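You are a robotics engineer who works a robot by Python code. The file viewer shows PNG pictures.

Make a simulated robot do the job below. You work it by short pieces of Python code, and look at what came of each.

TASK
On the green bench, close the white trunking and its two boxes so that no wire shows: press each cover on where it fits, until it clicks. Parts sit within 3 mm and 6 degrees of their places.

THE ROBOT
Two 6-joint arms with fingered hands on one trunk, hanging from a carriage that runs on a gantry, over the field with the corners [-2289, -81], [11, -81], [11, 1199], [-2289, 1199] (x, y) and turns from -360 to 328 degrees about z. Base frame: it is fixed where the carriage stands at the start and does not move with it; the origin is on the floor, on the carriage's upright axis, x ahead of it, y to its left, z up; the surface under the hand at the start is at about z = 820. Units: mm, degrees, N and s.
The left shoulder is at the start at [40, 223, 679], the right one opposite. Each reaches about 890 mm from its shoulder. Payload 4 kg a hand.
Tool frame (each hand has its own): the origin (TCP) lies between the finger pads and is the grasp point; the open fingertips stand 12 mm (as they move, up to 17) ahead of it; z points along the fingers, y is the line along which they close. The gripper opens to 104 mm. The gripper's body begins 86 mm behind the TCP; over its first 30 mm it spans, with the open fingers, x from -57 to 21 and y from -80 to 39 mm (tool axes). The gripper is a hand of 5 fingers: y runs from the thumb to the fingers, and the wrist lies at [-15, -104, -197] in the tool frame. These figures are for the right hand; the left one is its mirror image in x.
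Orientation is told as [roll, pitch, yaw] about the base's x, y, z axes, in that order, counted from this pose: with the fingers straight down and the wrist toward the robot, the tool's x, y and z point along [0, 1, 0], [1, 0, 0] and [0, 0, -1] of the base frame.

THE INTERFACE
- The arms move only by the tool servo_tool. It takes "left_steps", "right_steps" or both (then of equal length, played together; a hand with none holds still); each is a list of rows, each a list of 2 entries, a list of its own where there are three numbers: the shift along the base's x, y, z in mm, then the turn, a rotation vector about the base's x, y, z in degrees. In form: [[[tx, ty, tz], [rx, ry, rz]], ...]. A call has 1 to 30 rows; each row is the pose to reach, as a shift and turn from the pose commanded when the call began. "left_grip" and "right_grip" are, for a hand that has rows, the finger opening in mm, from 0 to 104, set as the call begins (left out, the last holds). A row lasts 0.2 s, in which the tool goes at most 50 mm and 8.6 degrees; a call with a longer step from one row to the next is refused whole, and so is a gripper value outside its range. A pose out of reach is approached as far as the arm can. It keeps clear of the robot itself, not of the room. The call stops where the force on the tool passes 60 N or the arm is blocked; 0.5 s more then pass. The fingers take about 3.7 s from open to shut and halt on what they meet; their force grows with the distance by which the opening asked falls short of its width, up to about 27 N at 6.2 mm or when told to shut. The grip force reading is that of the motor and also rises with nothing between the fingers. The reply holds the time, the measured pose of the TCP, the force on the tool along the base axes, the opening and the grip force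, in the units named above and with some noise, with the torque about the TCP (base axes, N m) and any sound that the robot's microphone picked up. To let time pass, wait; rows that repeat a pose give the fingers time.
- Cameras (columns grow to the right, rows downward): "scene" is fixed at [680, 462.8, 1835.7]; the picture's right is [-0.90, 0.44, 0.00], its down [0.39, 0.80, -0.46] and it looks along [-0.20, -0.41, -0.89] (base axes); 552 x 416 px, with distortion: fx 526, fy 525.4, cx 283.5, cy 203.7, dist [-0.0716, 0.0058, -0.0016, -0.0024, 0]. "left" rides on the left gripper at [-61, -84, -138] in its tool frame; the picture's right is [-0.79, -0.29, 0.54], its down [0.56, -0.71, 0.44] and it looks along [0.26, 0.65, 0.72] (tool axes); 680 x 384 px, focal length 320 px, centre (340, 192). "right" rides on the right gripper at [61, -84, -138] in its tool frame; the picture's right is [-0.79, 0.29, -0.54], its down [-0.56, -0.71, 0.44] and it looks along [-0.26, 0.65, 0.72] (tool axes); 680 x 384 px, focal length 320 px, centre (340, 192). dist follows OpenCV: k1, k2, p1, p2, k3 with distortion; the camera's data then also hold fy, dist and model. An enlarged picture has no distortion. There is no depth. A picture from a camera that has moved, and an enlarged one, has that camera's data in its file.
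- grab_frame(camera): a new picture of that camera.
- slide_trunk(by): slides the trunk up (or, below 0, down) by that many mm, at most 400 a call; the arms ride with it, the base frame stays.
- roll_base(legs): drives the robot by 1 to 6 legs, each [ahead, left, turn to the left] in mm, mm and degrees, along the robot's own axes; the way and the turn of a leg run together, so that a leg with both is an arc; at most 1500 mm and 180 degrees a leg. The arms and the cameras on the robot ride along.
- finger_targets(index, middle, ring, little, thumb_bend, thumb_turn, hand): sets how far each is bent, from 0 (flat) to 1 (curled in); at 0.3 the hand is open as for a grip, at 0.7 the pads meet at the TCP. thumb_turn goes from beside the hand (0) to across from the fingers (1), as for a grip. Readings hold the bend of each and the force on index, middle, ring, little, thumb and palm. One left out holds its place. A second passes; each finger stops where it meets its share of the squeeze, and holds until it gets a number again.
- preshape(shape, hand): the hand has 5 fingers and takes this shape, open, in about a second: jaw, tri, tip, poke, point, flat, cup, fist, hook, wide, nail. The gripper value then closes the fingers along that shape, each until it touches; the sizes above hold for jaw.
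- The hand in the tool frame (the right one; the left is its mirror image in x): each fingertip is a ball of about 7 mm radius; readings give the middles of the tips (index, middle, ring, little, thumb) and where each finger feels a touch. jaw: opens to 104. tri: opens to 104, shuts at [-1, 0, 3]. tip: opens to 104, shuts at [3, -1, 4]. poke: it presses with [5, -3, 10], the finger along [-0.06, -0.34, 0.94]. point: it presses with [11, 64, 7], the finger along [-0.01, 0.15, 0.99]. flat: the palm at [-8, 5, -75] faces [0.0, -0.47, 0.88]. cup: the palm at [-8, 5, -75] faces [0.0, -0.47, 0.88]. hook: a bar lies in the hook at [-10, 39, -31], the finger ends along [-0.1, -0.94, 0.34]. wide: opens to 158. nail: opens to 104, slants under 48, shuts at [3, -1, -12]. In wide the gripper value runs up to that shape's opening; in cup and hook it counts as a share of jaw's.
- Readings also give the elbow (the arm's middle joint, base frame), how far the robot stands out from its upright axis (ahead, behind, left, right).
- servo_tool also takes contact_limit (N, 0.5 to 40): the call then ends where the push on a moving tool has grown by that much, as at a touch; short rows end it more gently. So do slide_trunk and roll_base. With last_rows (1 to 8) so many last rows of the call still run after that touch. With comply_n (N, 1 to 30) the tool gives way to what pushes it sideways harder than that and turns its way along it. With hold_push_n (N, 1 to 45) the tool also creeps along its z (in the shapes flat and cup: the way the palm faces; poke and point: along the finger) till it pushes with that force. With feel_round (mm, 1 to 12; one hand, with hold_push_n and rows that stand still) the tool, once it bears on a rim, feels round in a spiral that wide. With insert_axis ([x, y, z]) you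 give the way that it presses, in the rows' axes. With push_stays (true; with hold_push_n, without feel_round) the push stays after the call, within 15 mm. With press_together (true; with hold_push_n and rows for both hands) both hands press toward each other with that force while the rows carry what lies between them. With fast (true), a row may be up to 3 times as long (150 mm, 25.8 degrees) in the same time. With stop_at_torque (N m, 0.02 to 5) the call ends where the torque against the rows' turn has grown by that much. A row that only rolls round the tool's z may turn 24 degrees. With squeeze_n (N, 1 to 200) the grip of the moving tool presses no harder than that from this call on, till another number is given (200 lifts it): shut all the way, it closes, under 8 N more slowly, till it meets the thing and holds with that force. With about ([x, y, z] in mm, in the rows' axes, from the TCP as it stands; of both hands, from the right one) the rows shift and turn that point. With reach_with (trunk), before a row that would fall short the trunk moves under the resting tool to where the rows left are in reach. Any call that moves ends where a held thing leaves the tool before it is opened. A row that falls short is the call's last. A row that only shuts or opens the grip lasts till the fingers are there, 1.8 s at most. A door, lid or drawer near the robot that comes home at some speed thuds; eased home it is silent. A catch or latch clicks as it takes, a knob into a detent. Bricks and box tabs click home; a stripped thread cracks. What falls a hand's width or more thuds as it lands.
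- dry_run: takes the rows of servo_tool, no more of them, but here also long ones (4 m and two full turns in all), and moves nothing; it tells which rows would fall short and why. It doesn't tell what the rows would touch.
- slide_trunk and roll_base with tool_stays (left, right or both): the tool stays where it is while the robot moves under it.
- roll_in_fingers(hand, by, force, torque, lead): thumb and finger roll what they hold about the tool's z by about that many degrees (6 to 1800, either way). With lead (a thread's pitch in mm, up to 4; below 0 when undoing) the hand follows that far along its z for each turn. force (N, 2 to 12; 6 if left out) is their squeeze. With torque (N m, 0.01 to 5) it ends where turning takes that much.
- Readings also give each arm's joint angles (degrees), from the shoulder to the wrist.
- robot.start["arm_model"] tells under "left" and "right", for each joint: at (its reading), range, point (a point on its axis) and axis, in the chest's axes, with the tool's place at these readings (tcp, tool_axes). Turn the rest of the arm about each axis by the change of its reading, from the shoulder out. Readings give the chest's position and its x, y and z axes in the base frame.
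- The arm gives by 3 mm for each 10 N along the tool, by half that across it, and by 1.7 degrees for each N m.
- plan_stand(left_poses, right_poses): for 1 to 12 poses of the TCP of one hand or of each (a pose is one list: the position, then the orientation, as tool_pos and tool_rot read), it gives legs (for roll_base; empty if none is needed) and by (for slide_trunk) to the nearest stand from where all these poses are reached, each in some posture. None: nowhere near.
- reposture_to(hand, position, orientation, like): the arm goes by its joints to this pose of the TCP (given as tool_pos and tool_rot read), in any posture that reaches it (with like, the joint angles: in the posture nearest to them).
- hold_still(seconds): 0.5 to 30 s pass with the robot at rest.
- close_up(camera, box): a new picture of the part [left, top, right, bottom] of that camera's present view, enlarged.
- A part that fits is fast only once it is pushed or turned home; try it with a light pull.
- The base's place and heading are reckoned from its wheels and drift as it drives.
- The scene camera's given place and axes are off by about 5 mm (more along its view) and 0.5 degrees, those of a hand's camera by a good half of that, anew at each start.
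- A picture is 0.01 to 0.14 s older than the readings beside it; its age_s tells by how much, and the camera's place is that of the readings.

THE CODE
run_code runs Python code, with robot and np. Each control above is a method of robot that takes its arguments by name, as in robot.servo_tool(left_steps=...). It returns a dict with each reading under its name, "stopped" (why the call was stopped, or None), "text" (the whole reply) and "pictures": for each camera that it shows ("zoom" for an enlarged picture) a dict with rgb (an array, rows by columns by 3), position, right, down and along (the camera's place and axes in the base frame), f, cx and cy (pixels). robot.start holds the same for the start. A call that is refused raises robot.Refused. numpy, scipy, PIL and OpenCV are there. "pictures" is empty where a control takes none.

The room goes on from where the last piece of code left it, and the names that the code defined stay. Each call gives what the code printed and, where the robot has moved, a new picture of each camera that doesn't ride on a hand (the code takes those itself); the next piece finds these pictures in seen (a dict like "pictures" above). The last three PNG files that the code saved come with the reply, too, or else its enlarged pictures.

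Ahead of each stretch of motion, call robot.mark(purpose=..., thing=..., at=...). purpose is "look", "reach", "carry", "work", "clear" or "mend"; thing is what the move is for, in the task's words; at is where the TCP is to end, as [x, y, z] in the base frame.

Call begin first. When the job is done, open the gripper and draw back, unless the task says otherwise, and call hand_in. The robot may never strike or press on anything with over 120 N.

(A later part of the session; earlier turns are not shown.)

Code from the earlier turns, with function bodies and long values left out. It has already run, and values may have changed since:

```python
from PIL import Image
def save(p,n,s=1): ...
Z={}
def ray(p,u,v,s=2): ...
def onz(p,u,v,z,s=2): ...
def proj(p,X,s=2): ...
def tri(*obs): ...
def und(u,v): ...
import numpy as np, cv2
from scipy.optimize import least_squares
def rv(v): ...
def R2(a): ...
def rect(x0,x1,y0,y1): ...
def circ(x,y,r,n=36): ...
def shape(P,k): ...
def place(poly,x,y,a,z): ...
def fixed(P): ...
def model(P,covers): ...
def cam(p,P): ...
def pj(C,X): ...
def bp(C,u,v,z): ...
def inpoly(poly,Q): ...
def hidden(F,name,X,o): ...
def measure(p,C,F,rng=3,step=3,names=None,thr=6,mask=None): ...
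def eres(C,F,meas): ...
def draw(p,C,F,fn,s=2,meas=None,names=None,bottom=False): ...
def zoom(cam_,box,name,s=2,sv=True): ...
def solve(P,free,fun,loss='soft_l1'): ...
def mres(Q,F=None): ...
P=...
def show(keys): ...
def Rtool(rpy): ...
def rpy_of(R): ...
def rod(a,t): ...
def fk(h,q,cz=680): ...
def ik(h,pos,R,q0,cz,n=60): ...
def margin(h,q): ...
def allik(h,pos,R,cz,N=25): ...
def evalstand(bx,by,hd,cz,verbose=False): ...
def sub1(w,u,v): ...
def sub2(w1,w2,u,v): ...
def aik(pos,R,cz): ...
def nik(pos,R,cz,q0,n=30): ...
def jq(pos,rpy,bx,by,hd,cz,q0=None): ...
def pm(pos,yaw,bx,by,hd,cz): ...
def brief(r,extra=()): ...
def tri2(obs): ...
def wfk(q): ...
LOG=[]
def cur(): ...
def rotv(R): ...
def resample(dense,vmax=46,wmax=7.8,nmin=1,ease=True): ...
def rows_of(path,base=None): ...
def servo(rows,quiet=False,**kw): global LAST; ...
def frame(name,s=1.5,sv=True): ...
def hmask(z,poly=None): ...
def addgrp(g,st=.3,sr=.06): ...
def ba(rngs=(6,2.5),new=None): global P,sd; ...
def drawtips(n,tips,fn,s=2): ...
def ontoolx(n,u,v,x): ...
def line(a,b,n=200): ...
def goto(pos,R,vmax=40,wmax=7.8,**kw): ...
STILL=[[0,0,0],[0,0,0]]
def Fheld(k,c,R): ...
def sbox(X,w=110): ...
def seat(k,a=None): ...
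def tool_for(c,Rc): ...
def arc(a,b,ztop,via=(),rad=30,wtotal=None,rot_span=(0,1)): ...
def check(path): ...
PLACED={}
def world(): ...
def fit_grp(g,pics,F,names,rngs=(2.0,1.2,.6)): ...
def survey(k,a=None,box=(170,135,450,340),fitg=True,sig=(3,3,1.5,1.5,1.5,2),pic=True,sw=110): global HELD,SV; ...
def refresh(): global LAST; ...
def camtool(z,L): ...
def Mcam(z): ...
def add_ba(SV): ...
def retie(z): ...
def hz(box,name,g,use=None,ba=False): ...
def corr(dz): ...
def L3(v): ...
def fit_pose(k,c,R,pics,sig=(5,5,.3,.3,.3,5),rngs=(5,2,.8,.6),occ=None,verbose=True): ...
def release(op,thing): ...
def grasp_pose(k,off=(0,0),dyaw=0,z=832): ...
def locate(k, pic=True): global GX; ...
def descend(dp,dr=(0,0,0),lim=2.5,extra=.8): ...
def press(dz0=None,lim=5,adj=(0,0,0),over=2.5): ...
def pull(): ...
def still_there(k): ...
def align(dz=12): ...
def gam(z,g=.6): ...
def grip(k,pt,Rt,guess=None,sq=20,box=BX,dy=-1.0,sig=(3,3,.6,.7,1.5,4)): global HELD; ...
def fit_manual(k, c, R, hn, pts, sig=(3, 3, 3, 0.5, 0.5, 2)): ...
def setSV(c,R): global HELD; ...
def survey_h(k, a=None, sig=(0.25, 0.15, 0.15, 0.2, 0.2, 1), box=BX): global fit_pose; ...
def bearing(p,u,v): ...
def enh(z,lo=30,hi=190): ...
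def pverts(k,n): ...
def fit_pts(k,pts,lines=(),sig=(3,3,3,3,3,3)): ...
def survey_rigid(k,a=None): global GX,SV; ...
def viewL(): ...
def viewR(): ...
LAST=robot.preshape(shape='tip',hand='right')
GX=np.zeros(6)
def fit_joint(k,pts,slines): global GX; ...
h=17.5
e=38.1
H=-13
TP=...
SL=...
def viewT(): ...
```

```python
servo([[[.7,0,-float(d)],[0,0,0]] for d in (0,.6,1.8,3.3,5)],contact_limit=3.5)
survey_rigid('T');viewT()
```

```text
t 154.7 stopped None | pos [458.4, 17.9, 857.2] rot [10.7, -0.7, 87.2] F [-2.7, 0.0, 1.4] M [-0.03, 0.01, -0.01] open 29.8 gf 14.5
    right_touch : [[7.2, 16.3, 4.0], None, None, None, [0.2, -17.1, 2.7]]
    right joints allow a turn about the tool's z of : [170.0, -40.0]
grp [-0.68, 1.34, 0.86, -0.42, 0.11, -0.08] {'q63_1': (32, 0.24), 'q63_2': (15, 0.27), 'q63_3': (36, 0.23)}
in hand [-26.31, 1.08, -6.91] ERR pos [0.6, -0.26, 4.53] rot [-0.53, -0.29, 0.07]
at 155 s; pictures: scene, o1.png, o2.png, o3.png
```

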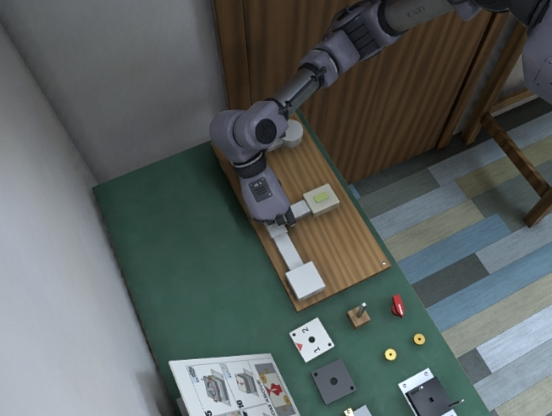

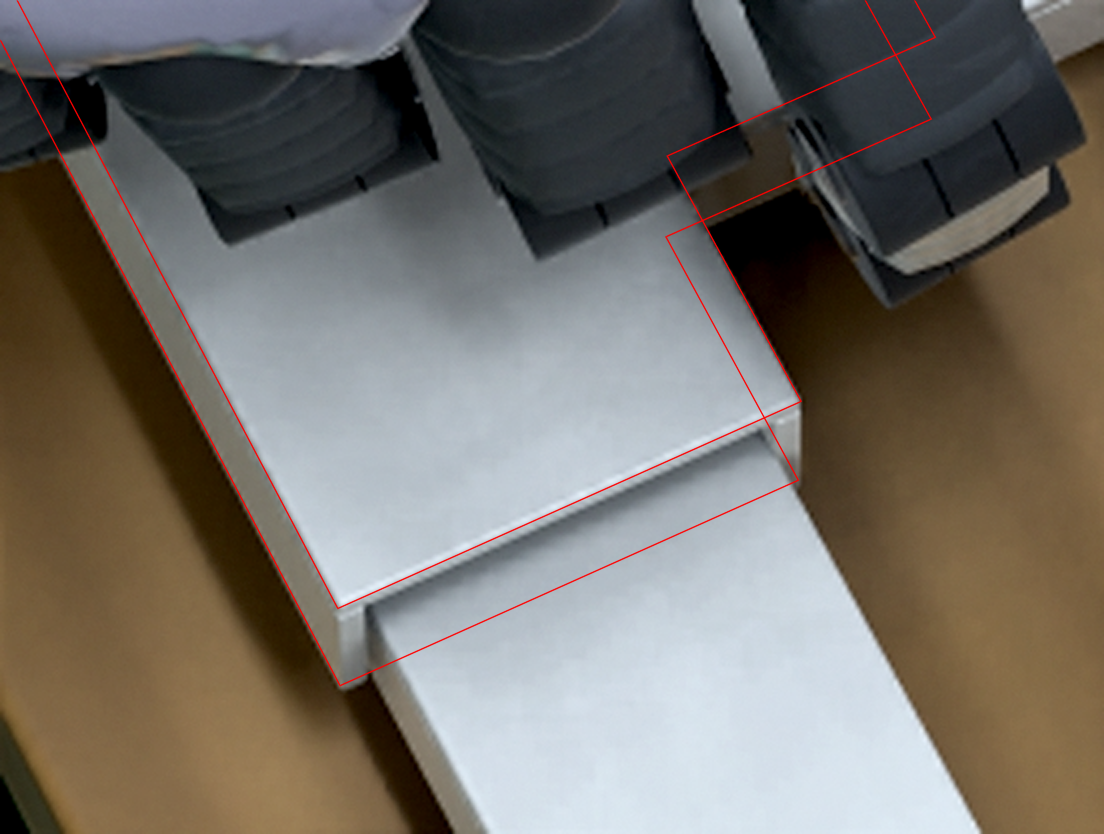

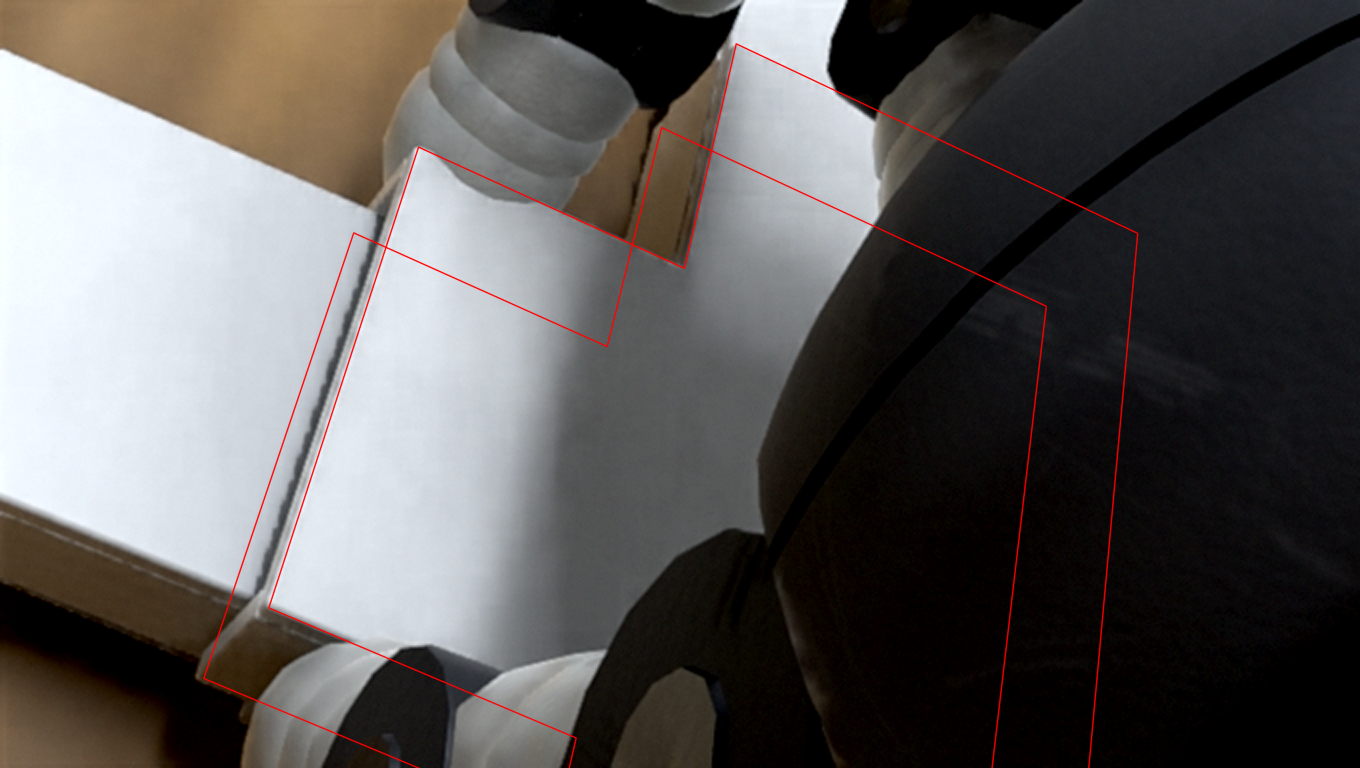

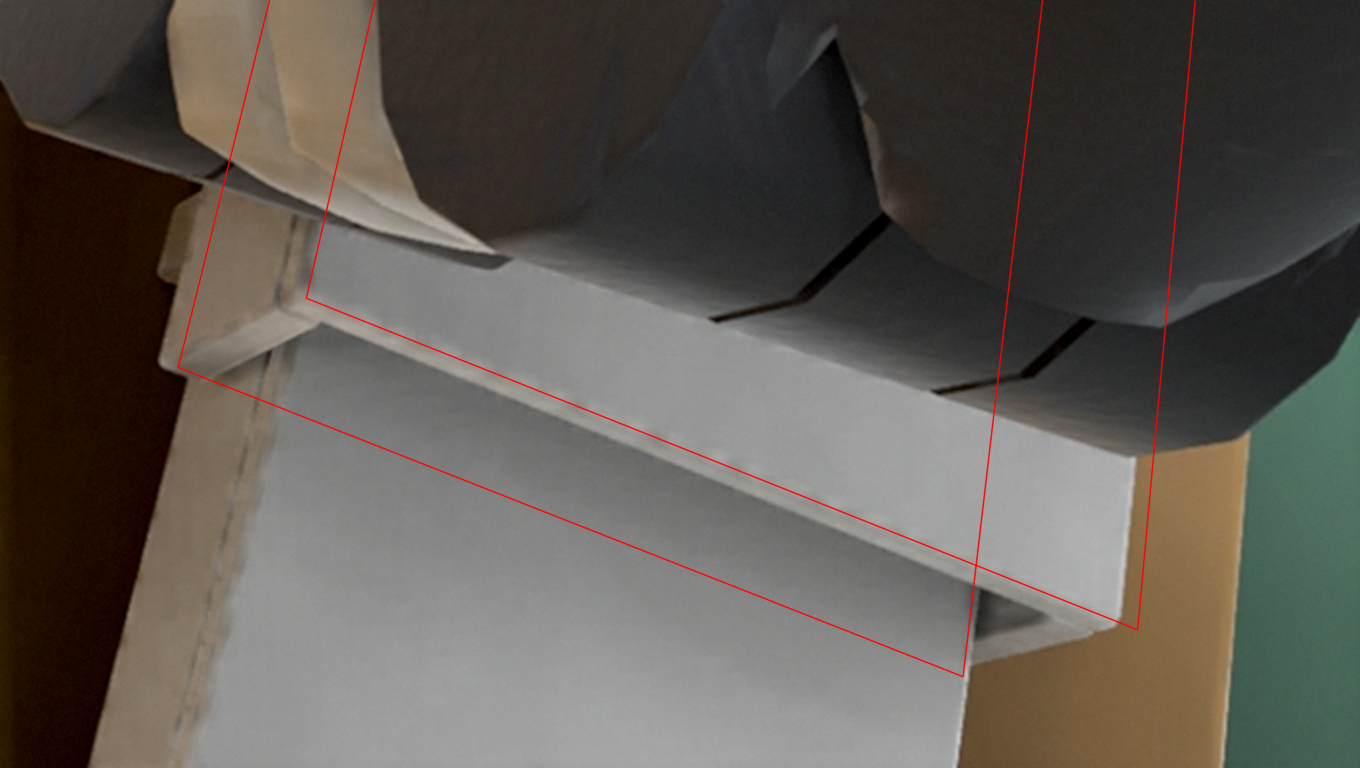

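```python
servo([[[-.5,0,-float(d)],[0,min(d*.2,1.2),0]] for d in (1.5,3,4.5,6,7.5,9,10.2,11.4,12.5)],contact_limit=12)
if 'heard' in LAST: print('holds',pull())
survey_rigid('T');viewT()
```

```text
t 156.7 stopped stopped in row 8 (right hand): the force on the tool changed by as much as was asked; the commanded pose now lies on the row's line, as far along as the tool got | pos [458.5, 20.1, 851.9] rot [11.9, -0.9, 87.0] F [-2.7, -1.6, 4.2] M [-0.07, 0.03, -0.03] open 30.3 gf 15.4
    right_touch : [[7.2, 16.3, 3.6], None, None, None, [0.0, -17.9, 2.6]]
    right joints allow a turn about the tool's z of : [170.0, -40.0]
    heard : snap, pop
    stopped in row 8 (right hand) : the force on the tool changed by as much as was asked; the commanded pose now lies on the row's line, as far along as the tool got
t 158.4 stopped stopped in row 5 (right hand): the force on the tool changed by as much as was asked; the commanded pose now lies on the row's line, as far along as the tool got | pos [457.4, 19.9, 853.0] rot [11.6, -0.9, 87.1] F [-0.6, -0.5, -1.3] M [-0.01, -0.02, 0.01] open 29.7 gf 15.0
    right_touch : [[7.0, 15.7, 4.1], None, None, None, [-0.4, -17.1, 2.5]]
    right joints allow a turn about the tool's z of : [170.0, -40.0]
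    stopped in row 5 (right hand) : the force on the tool changed by as much as was asked; the commanded pose now lies on the row's line, as far along as the tool got
holds True
grp [-0.99, -0.56, 0.36, -0.29, 0.04, -0.1] {'q64_1': (28, 0.4), 'q64_2': (16, 0.61), 'q64_3': (33, 0.15)}
in hand [-26.31, 1.08, -6.91] ERR pos [-0.48, 0.1, -0.32] rot [-0.14, 0.52, -0.04]
at 158 s; pictures: scene, o1.png, o2.png, o3.png
```

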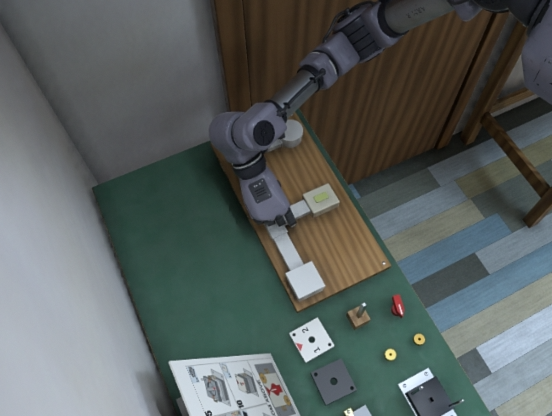

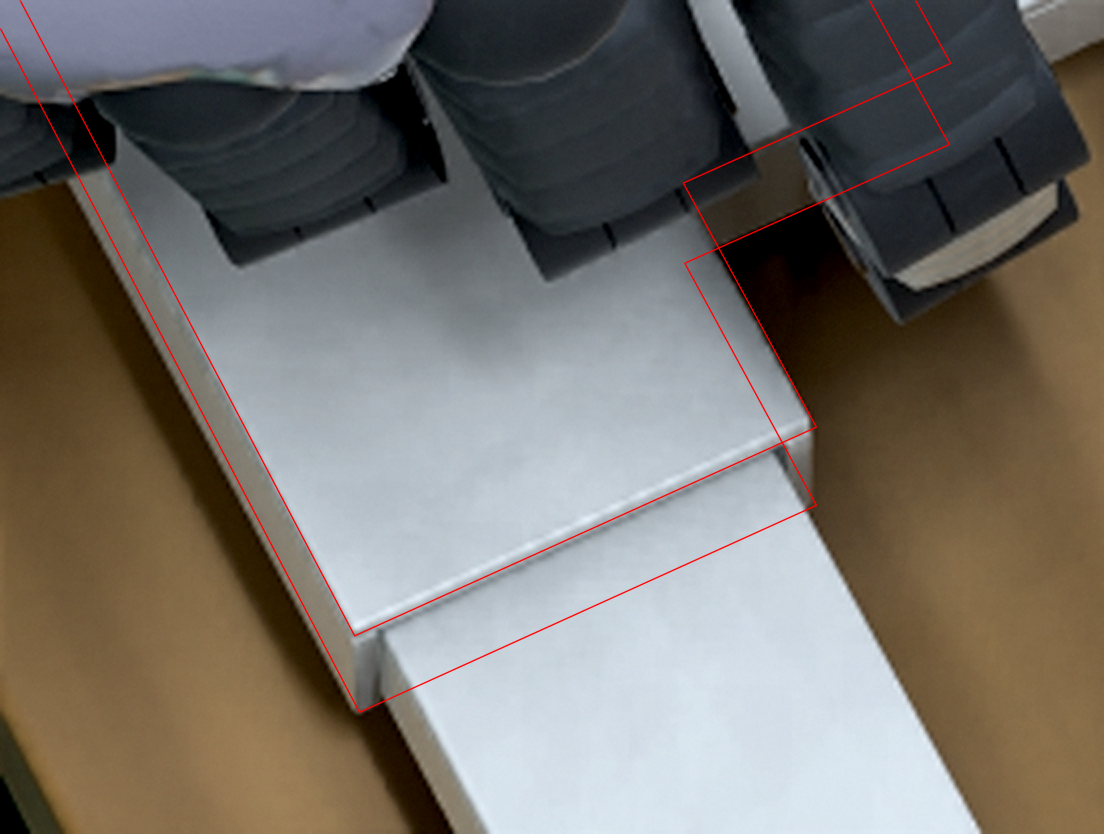

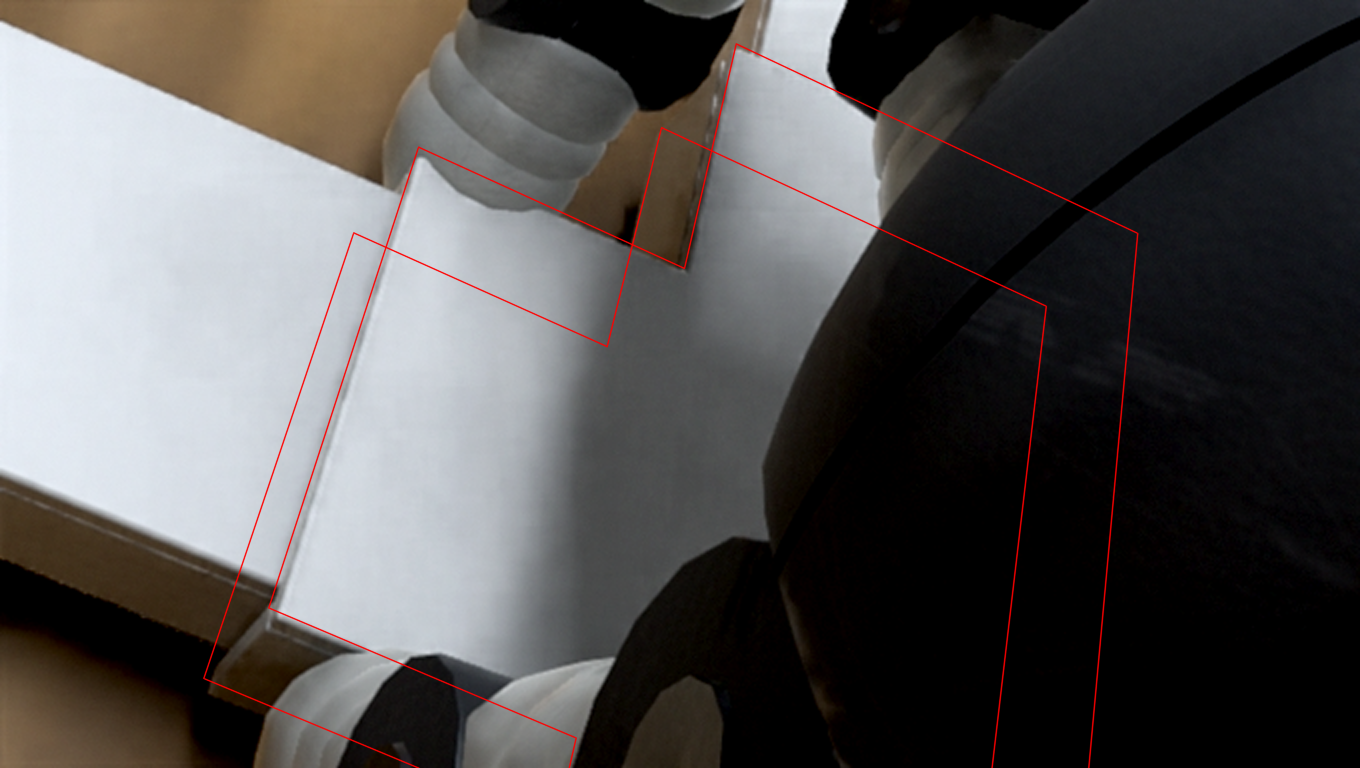

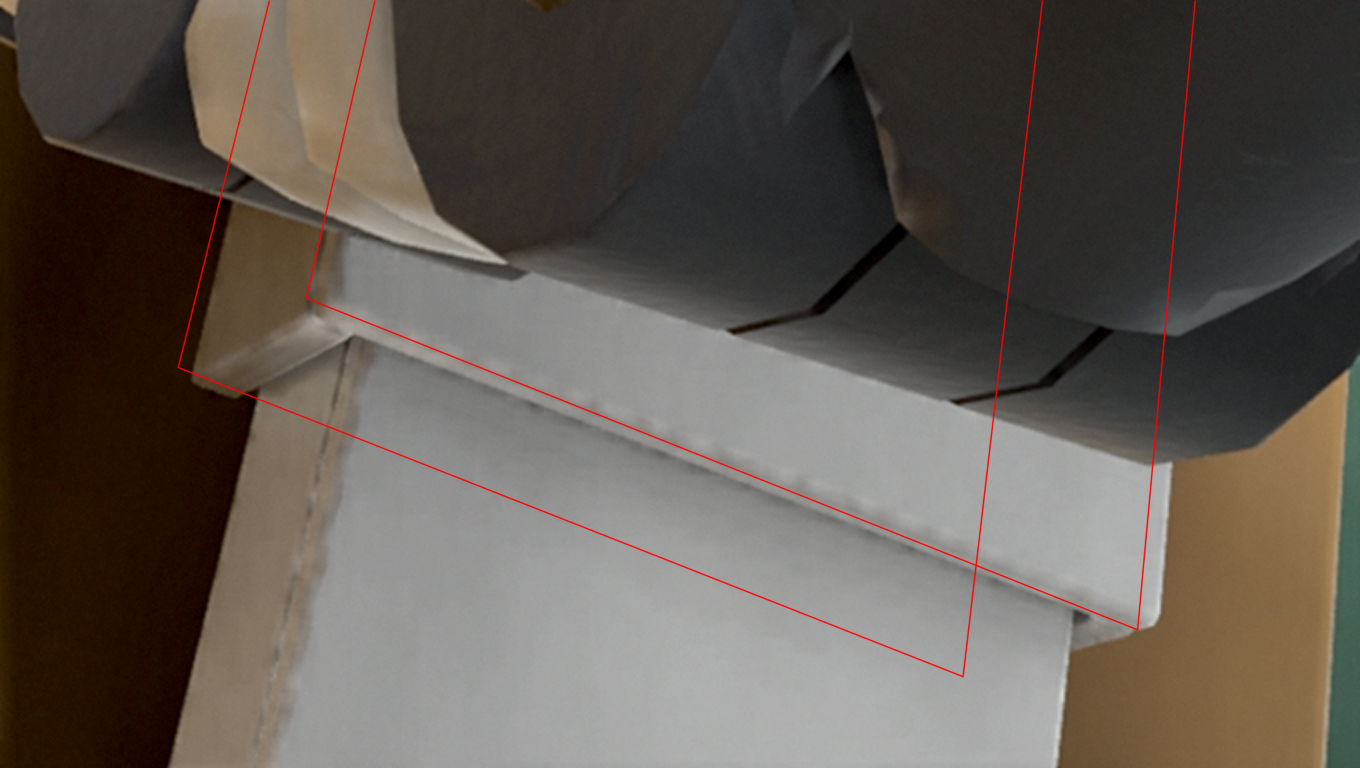

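```python
print([l for l in LOG[-2]['text'].split('\n') if 'heard' in l])
servo([[[0,0,.8],[0,0,0]]]+[[[0,0,1.5],[0,0,0]]]*3)
survey_rigid('T');viewT()
```

```text
['heard: snap, pop']
t 159.3 stopped None | pos [457.2, 19.9, 853.5] rot [11.6, -0.9, 87.1] F [0.7, -0.8, -6.3] M [-0.03, -0.01, -0.05] open 29.6 gf 14.7
    left_mean force : [-0.16, -0.2, 0.25]
    right_mean force : [1.06, -0.48, -5.03]
    right_touch : [[6.8, 15.9, 4.2], None, None, None, [0.3, -18.4, 3.5]]
    right joints allow a turn about the tool's z of : [170.0, -40.0]
grp [-1.06, -0.56, 0.34, -0.3, 0.02, -0.13] {'q65_1': (28, 0.42), 'q65_2': (15, 0.61), 'q65_3': (34, 0.17)}
in hand [-26.31, 1.08, -6.91] ERR pos [-0.65, 0.04, 0.17] rot [-0.16, 0.5, -0.07]
at 159 s; pictures: scene, o1.png, o2.png, o3.png
```

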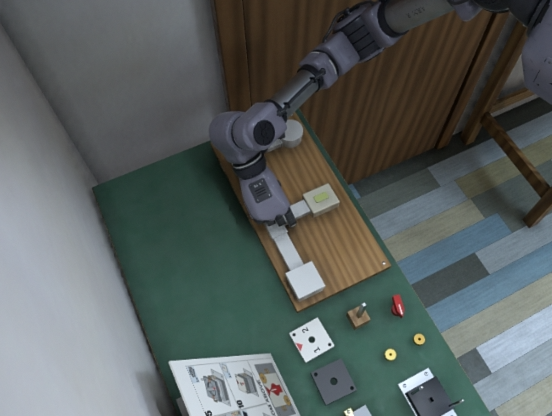

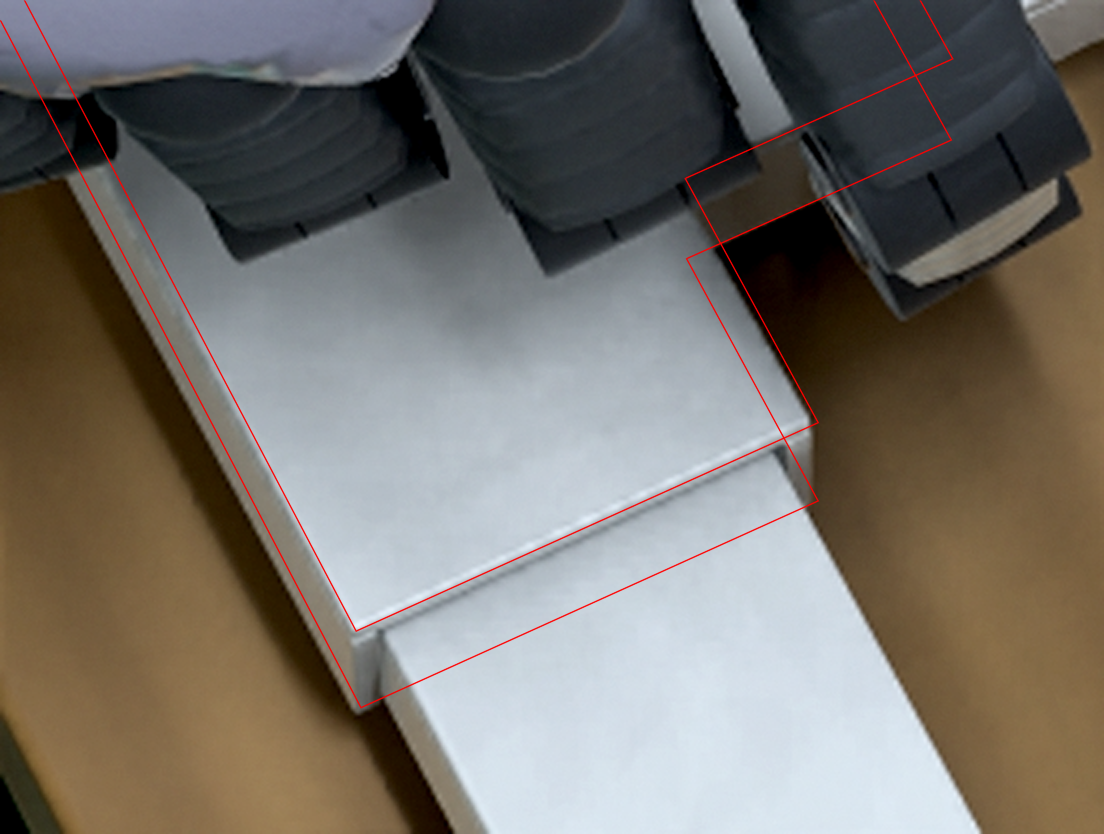

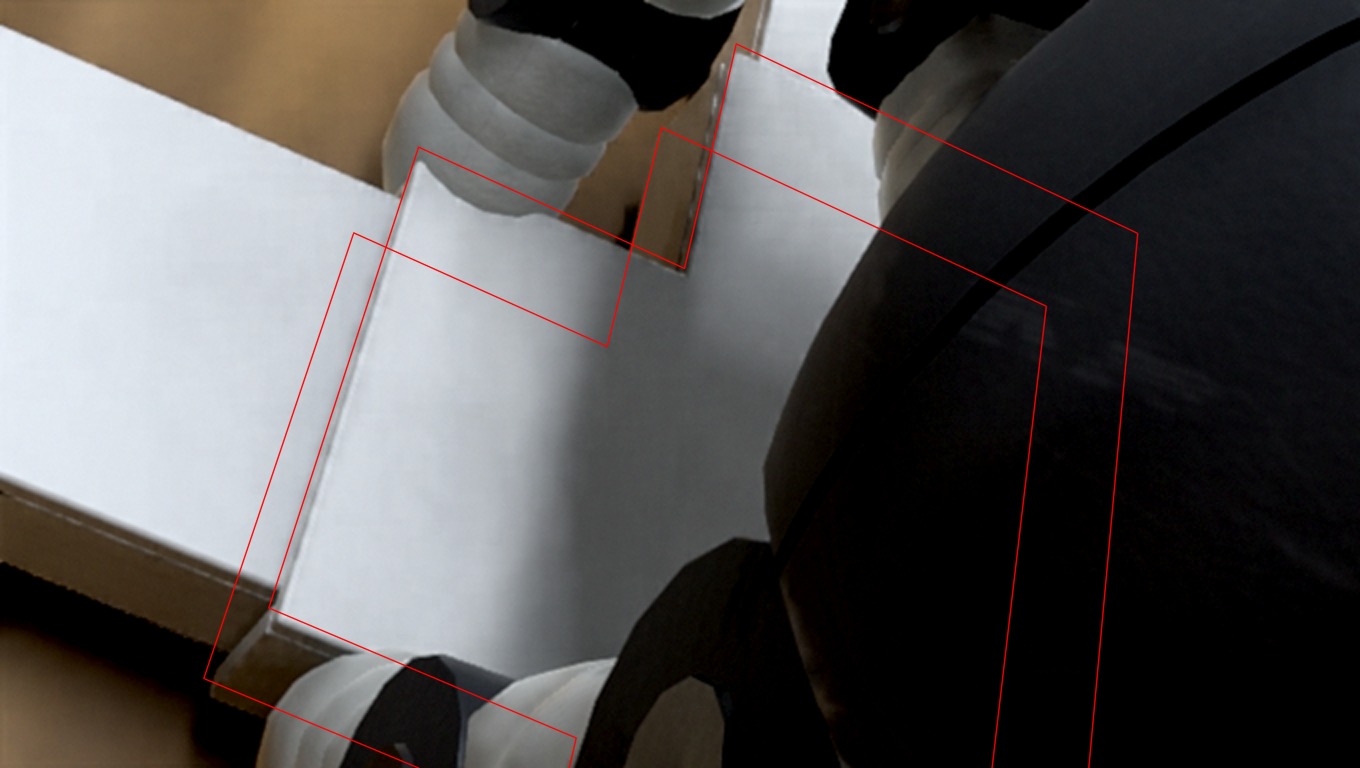

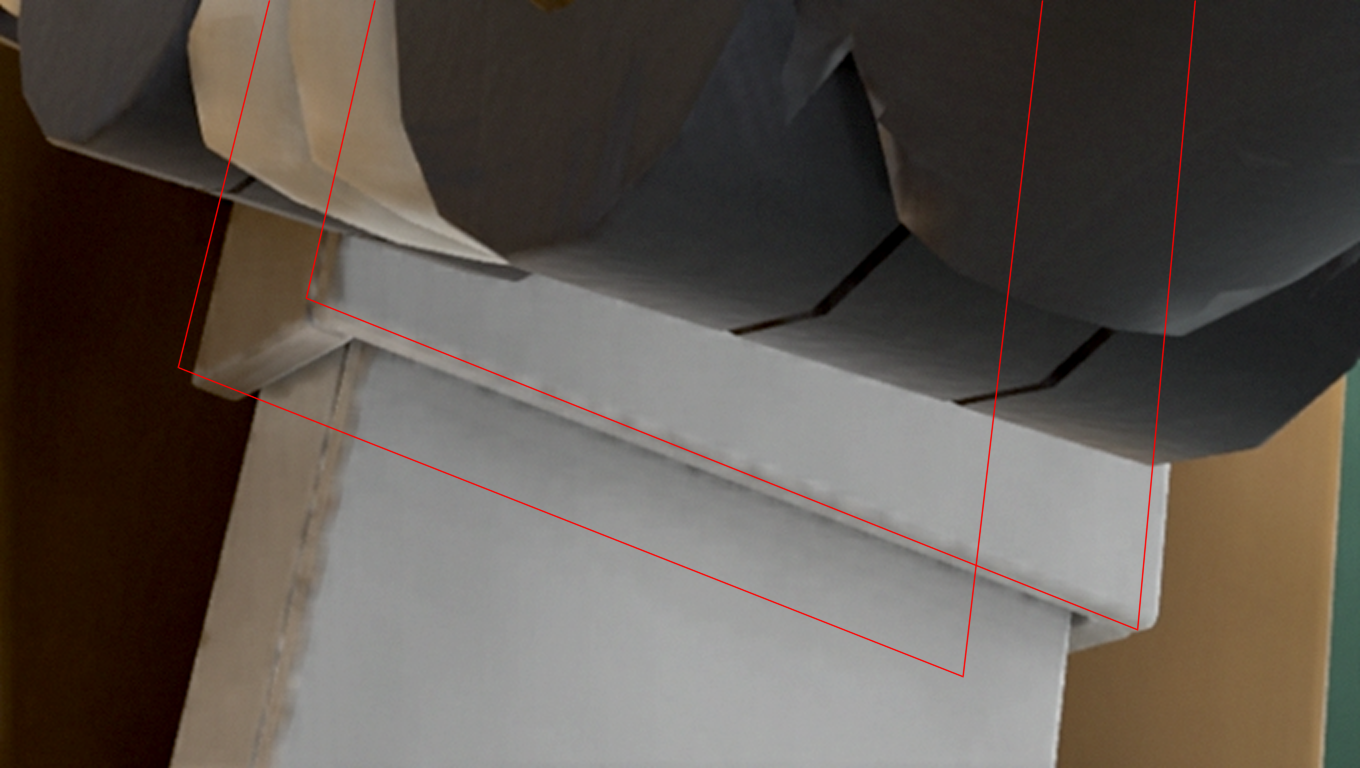

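```python
z=zoom('scene',sbox([420,18,852],60),'sa2',sv=False);z['mask']=Z['sa']['mask']
for n in ('sa','sa2'): fit_pose('a',np.array([426.4,18.2,852.42]),rv([0,0,90.9]),[n],sig=(.1,.4,.02,.02,.02,1),rngs=(.8,.6))
A=Z['sa']['rgb'].astype(float).mean(2);B=z['rgb'].astype(float).mean(2)
Image.fromarray(np.clip(np.dstack([A,B*A.mean()/B.mean(),B*A.mean()/B.mean()]),0,255).astype(np.uint8)).resize((1104,834),Image.BICUBIC).save('o1.png')
F=world();F.update(Fheld('T',*seat('T')))
for i,fn in ((1,'o2.png'),(2,'o3.png')):
    n=SV['tiles'][i];draw(Z[n],cam(Z[n],P),F,fn,names=['a','c','d','T','S'])
```

```text
fit a [426.4, 18.04, 852.42] rpy [-0.0, -0.0, 91.13] sd [0.1, 0.04, 0.02, 0.02, 0.02, 0.2] {'sa': (28, 0.28)}
fit a [426.4, 17.96, 852.42] rpy [-0.0, -0.0, 90.69] sd [0.1, 0.04, 0.02, 0.02, 0.02, 0.21] {'sa2': (28, 0.3)}
at 159 s; pictures: o1.png, o2.png, o3.png
```

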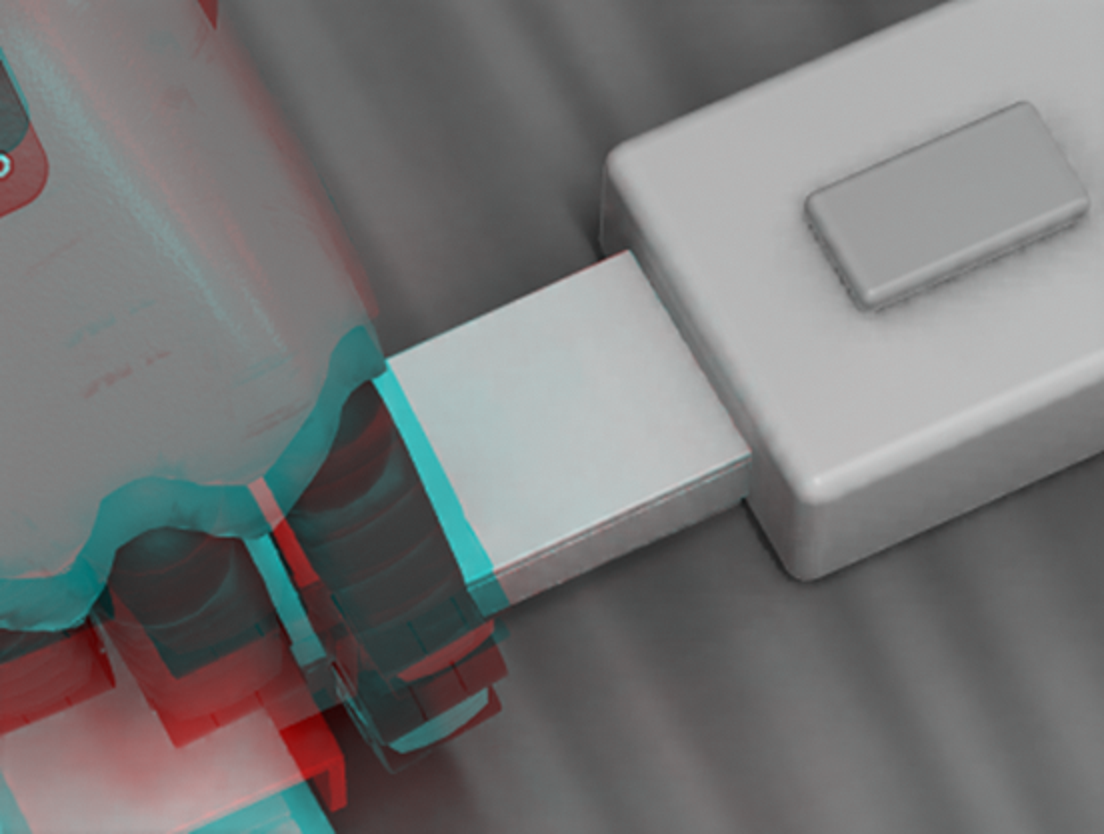

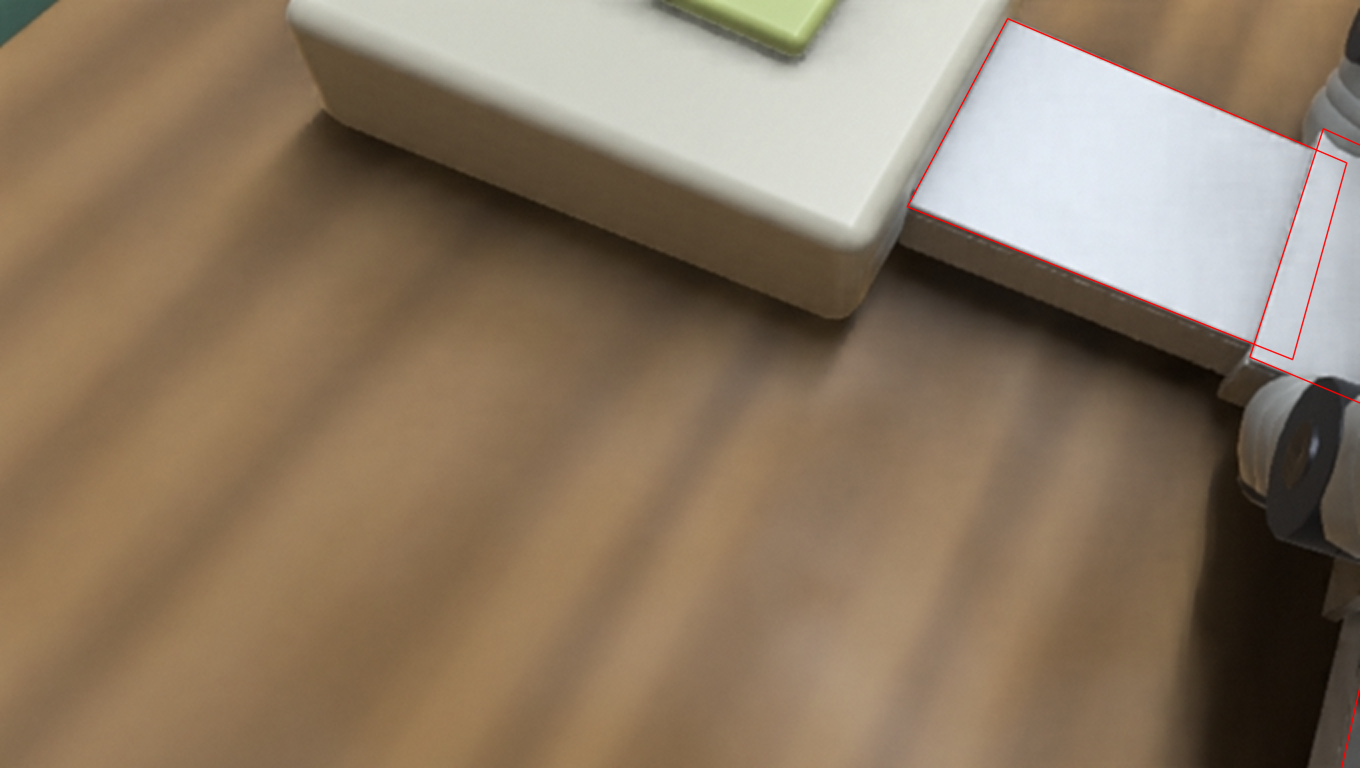

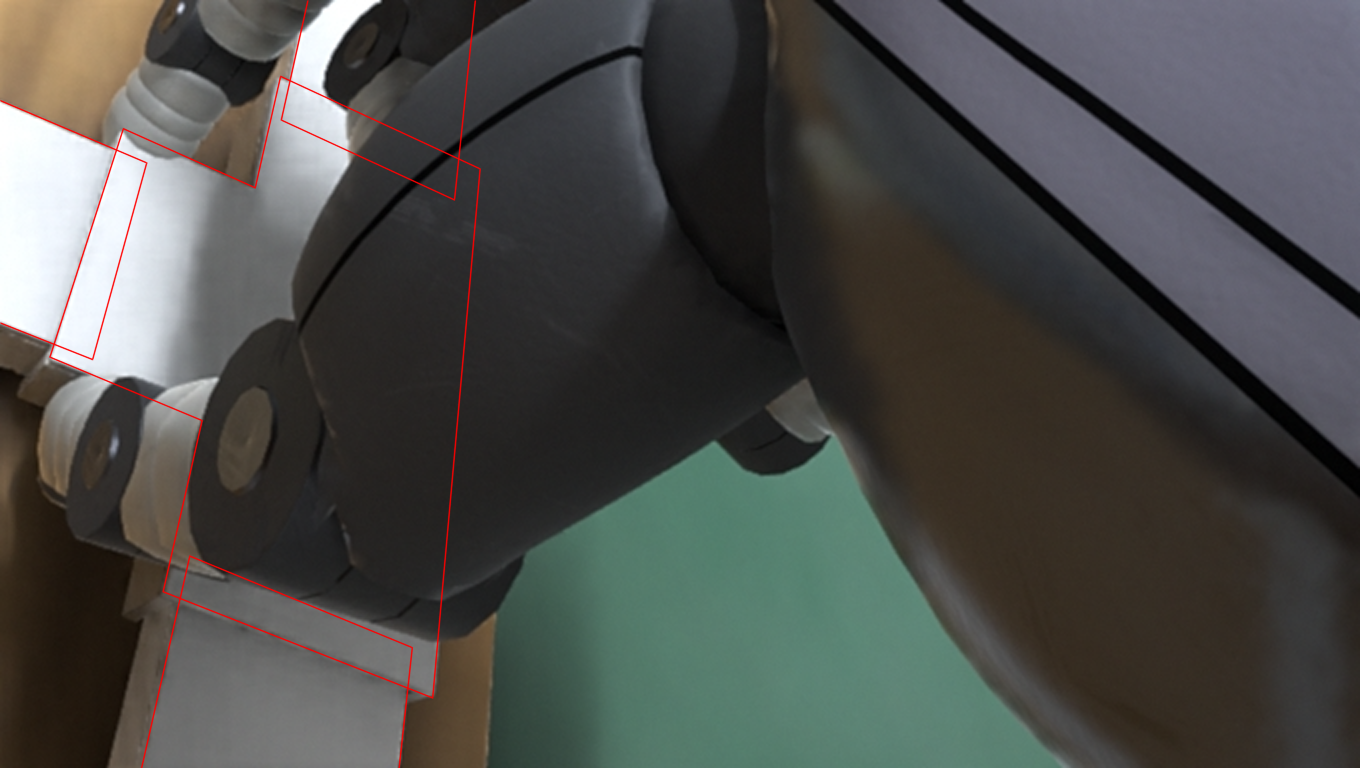

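```python
def edge_off(n,k,pose,mask=None):
    z=Z[n];C=cam(z,P);F=Fheld(k,*pose);M=measure(z,C,F,rng=3,step=2,mask=mask);r=eres(C,F,M);_,I,T_,_,_=M[0]
    return {(int(i),round(float(t),3)):-x*np.linalg.norm(pose[0]-C[0])/z['f'] for i,t,x in zip(I,T_,r)}
def cmp(n1,n2,k):
    a=edge_off(n1,k,PLACED[k]);b=edge_off(n2,k,PLACED[k])
    for e_ in range(4): print(k,e_,[(t,round(float(b[(i,t)]-a[(i,t)]),2)) for (i,t) in a if i==e_ and (i,t) in b])
cmp('sa','sa2','a')
zoom('scene',sbox(seat('T')[0],80),'sc2',sv=False);cmp('q59s','sc2','c');cmp('q59s','sc2','a')
```

```text
a 0 []
a 1 [(0.42, -0.11), (0.46, -0.09), (0.5, -0.08), (0.54, -0.07), (0.58, -0.03), (0.62, -0.02), (0.66, -0.04), (0.7, -0.01), (0.74, 0.01), (0.78, 0.04), (0.82, 0.06), (0.86, 0.05), (0.9, 0.08), (0.94, 0.1)]
a 2 []
a 3 [(0.06, -0.09), (0.1, -0.1), (0.14, -0.06), (0.18, -0.05), (0.22, -0.03), (0.26, -0.03), (0.3, -0.01), (0.34, 0.01), (0.38, 0.02), (0.42, 0.06), (0.46, 0.05), (0.5, 0.07), (0.54, 0.08), (0.58, 0.1)]
c 0 []
c 1 [(0.056, -0.31), (0.078, -0.13), (0.1, -0.04), (0.122, -0.02), (0.144, 0.02), (0.167, -0.01), (0.189, -0.03), (0.211, -0.0), (0.233, 0.03), (0.256, 0.01), (0.278, -0.0), (0.3, 0.0), (0.322, -0.01), (0.344, 0.01), (0.367, -0.01)]
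c 2 []
c 3 [(0.478, -0.01), (0.5, -0.0), (0.522, 0.0), (0.544, 0.0), (0.567, -0.0), (0.589, 0.0), (0.611, -0.0), (0.633, 0.01), (0.656, 0.0), (0.678, -0.0), (0.7, -0.01), (0.722, -0.0), (0.744, 0.0), (0.767, -0.02), (0.789, -0.01), (0.811, -0.01), (0.833, 0.0), (0.856, -0.0), (0.878, 0.01), (0.9, -0.04), (0.922, -0.09), (0.944, -0.03)]
a 0 []
a 1 [(0.34, -0.15), (0.38, -0.1), (0.42, -0.13), (0.46, -0.1), (0.5, -0.09), (0.54, -0.07), (0.58, -0.09), (0.62, -0.03), (0.66, -0.02), (0.7, -0.0), (0.74, -0.0), (0.78, 0.02), (0.82, 0.04), (0.86, 0.05), (0.9, 0.09), (0.94, 0.1), (0.98, 0.05)]
a 2 [(0.033, -0.03), (0.1, -0.23), (0.167, -0.02), (0.233, -0.09), (0.3, -0.11), (0.367, -0.0), (0.433, -0.07), (0.5, -0.02), (0.567, 0.0), (0.633, 0.02), (0.7, 0.05), (0.767, 0.03), (0.833, 0.08), (0.9, 0.11), (0.967, 0.11)]
a 3 [(0.02, -0.12), (0.06, -0.1), (0.1, -0.08), (0.14, -0.07), (0.18, -0.05), (0.22, -0.03), (0.26, -0.02), (0.3, -0.0), (0.34, 0.03), (0.38, 0.04), (0.42, 0.05), (0.46, 0.05), (0.5, 0.07), (0.54, 0.08), (0.58, 0.11), (0.62, 0.12)]
at 159 s; pictures: 571_zoom.png
```

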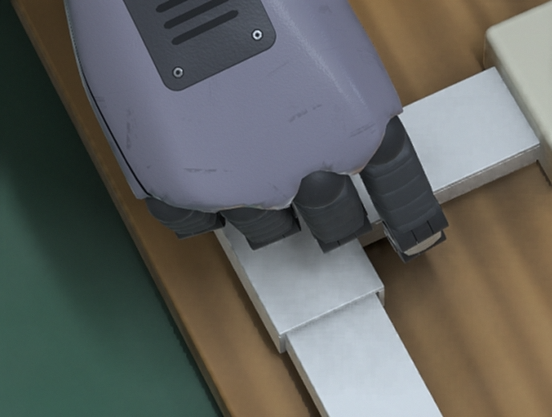

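```python
PLACED['T']=seat('T')
robot.mark(purpose='clear',thing='tee cover',at=L3(cur()[0]-[0,0,1.5]))
servo([[[0,0,-1.8],[0,0,0]]]*4,right_grip=44)
zoom('scene',sbox([420,18,852],60),'sa3',sv=False)['mask']=Z['sa']['mask'];cmp('sa','sa3','a')
tgt=np.array([421,19,851.8]);robot.mark(purpose='mend',thing='shortest straight cover',at=L3(tgt))
goto(tgt,Rtool([9,0,90]),vmax=16)
def viewA(tag):
    z=zoom('scene',sbox([420,18,852],60),'sa'+tag,sv=False);save(z,'o1.png',1.5)
    z=hz([235,185,445,330],'ha'+tag,None);save(gam(z,.8),'o2.png',2)
viewA('4')
```

```text
t 160.6 stopped None | pos [457.2, 19.9, 853.5] rot [11.7, -1.0, 87.1] F [-0.6, 0.1, -0.1] M [-0.01, -0.01, 0.01] open 43.3 gf 0.0
    left_mean force : [-0.18, -0.18, 0.02]
    right_mean force : [0.21, -0.04, -0.35]
    right joints allow a turn about the tool's z of : [170.0, -40.0]
    heard : snap
a 0 []
a 1 [(0.42, -0.11), (0.46, -0.09), (0.5, -0.08), (0.54, -0.07), (0.58, -0.04), (0.62, -0.03), (0.66, -0.03), (0.7, -0.01), (0.74, 0.01), (0.78, 0.05), (0.82, 0.06), (0.86, 0.05), (0.9, 0.08), (0.94, 0.1)]
a 2 []
a 3 [(0.06, -0.1), (0.1, -0.1), (0.14, -0.06), (0.18, -0.05), (0.22, -0.03), (0.26, -0.03), (0.3, -0.01), (0.34, 0.02), (0.38, 0.03), (0.42, 0.05), (0.46, 0.05), (0.5, 0.08), (0.54, 0.08), (0.58, 0.11)]
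t 161.9 stopped None | pos [420.5, 19.1, 852.9] rot [9.2, 0.0, 89.8] F [-0.2, -0.7, -0.3] M [-0.01, -0.02, -0.01] open 43.4 gf 0.0
    right joints allow a turn about the tool's z of : [180.0, -40.0]
at 162 s; pictures: scene, o1.png, o2.png
```

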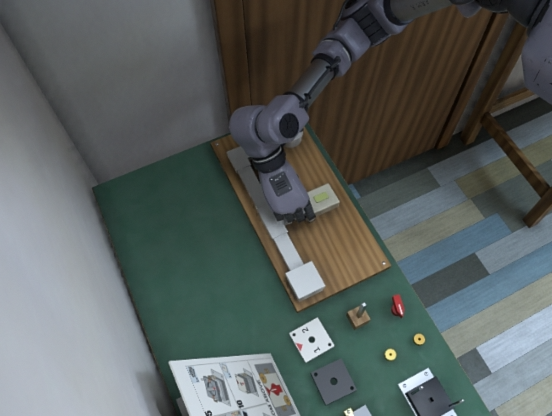

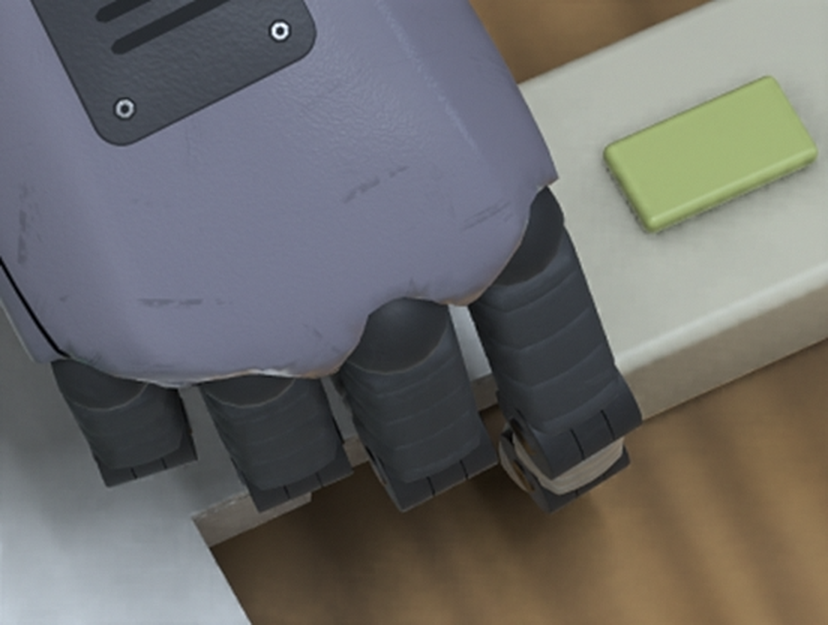

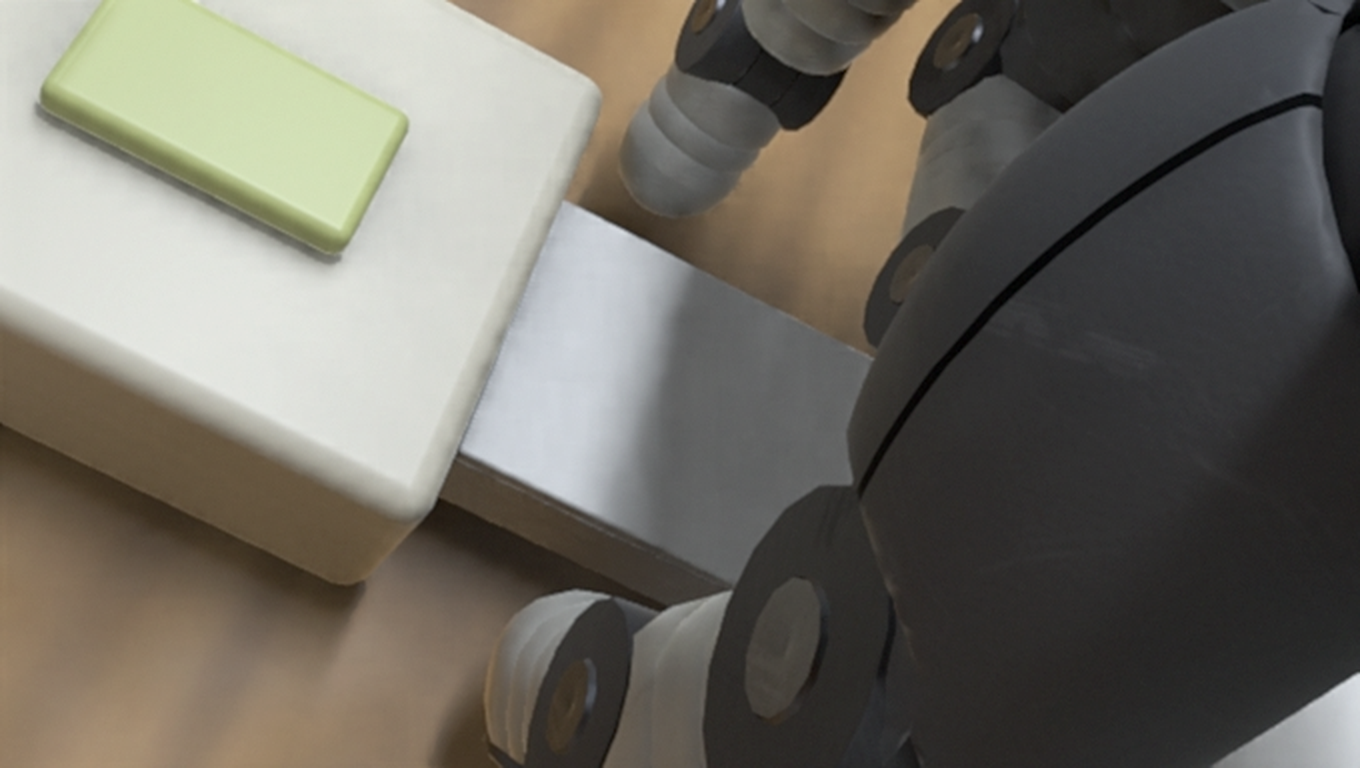

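```python
servo([STILL],right_grip=0,squeeze_n=10);viewA('5');A5=Z['ha5']
servo([[[0,0,.7],[0,0,0]]]+[[[0,0,1.4],[0,0,0]]]*3);viewA('6')
A=Z['ha5']['rgb'].astype(float).mean(2);B=Z['ha6']['rgb'].astype(float).mean(2)
Image.fromarray(np.clip(np.dstack([A,B,B]),0,255).astype(np.uint8)).resize((1360,768),Image.BICUBIC).save('o3.png')
```

```text
t 163.6 stopped None | pos [420.5, 19.4, 852.5] rot [9.3, 0.0, 90.0] F [0.2, 1.4, 0.2] M [0.0, 0.01, -0.06] open 26.7 gf 10.0
    left_mean force : [-0.05, -0.17, 0.12]
    right_mean force : [0.22, 0.31, -0.07]
    right_touch : [[7.0, 13.6, 4.0], None, None, None, [-0.1, -15.6, 2.8]]
    right joints allow a turn about the tool's z of : [180.0, -40.0]
t 164.5 stopped None | pos [420.9, 19.4, 852.9] rot [9.4, 0.0, 90.0] F [-1.6, 0.8, 0.0] M [0.02, 0.0, -0.11] open 25.8 gf 10.3
    left_mean force : [0.22, -0.08, 0.33]
    right_mean force : [-0.97, 2.02, -0.19]
    right_touch : [[7.7, 13.7, 4.1], None, None, None, [0.3, -15.6, 3.5]]
    right joints allow a turn about the tool's z of : [180.0, -40.0]
at 165 s; pictures: scene, o1.png, o2.png, o3.png
```

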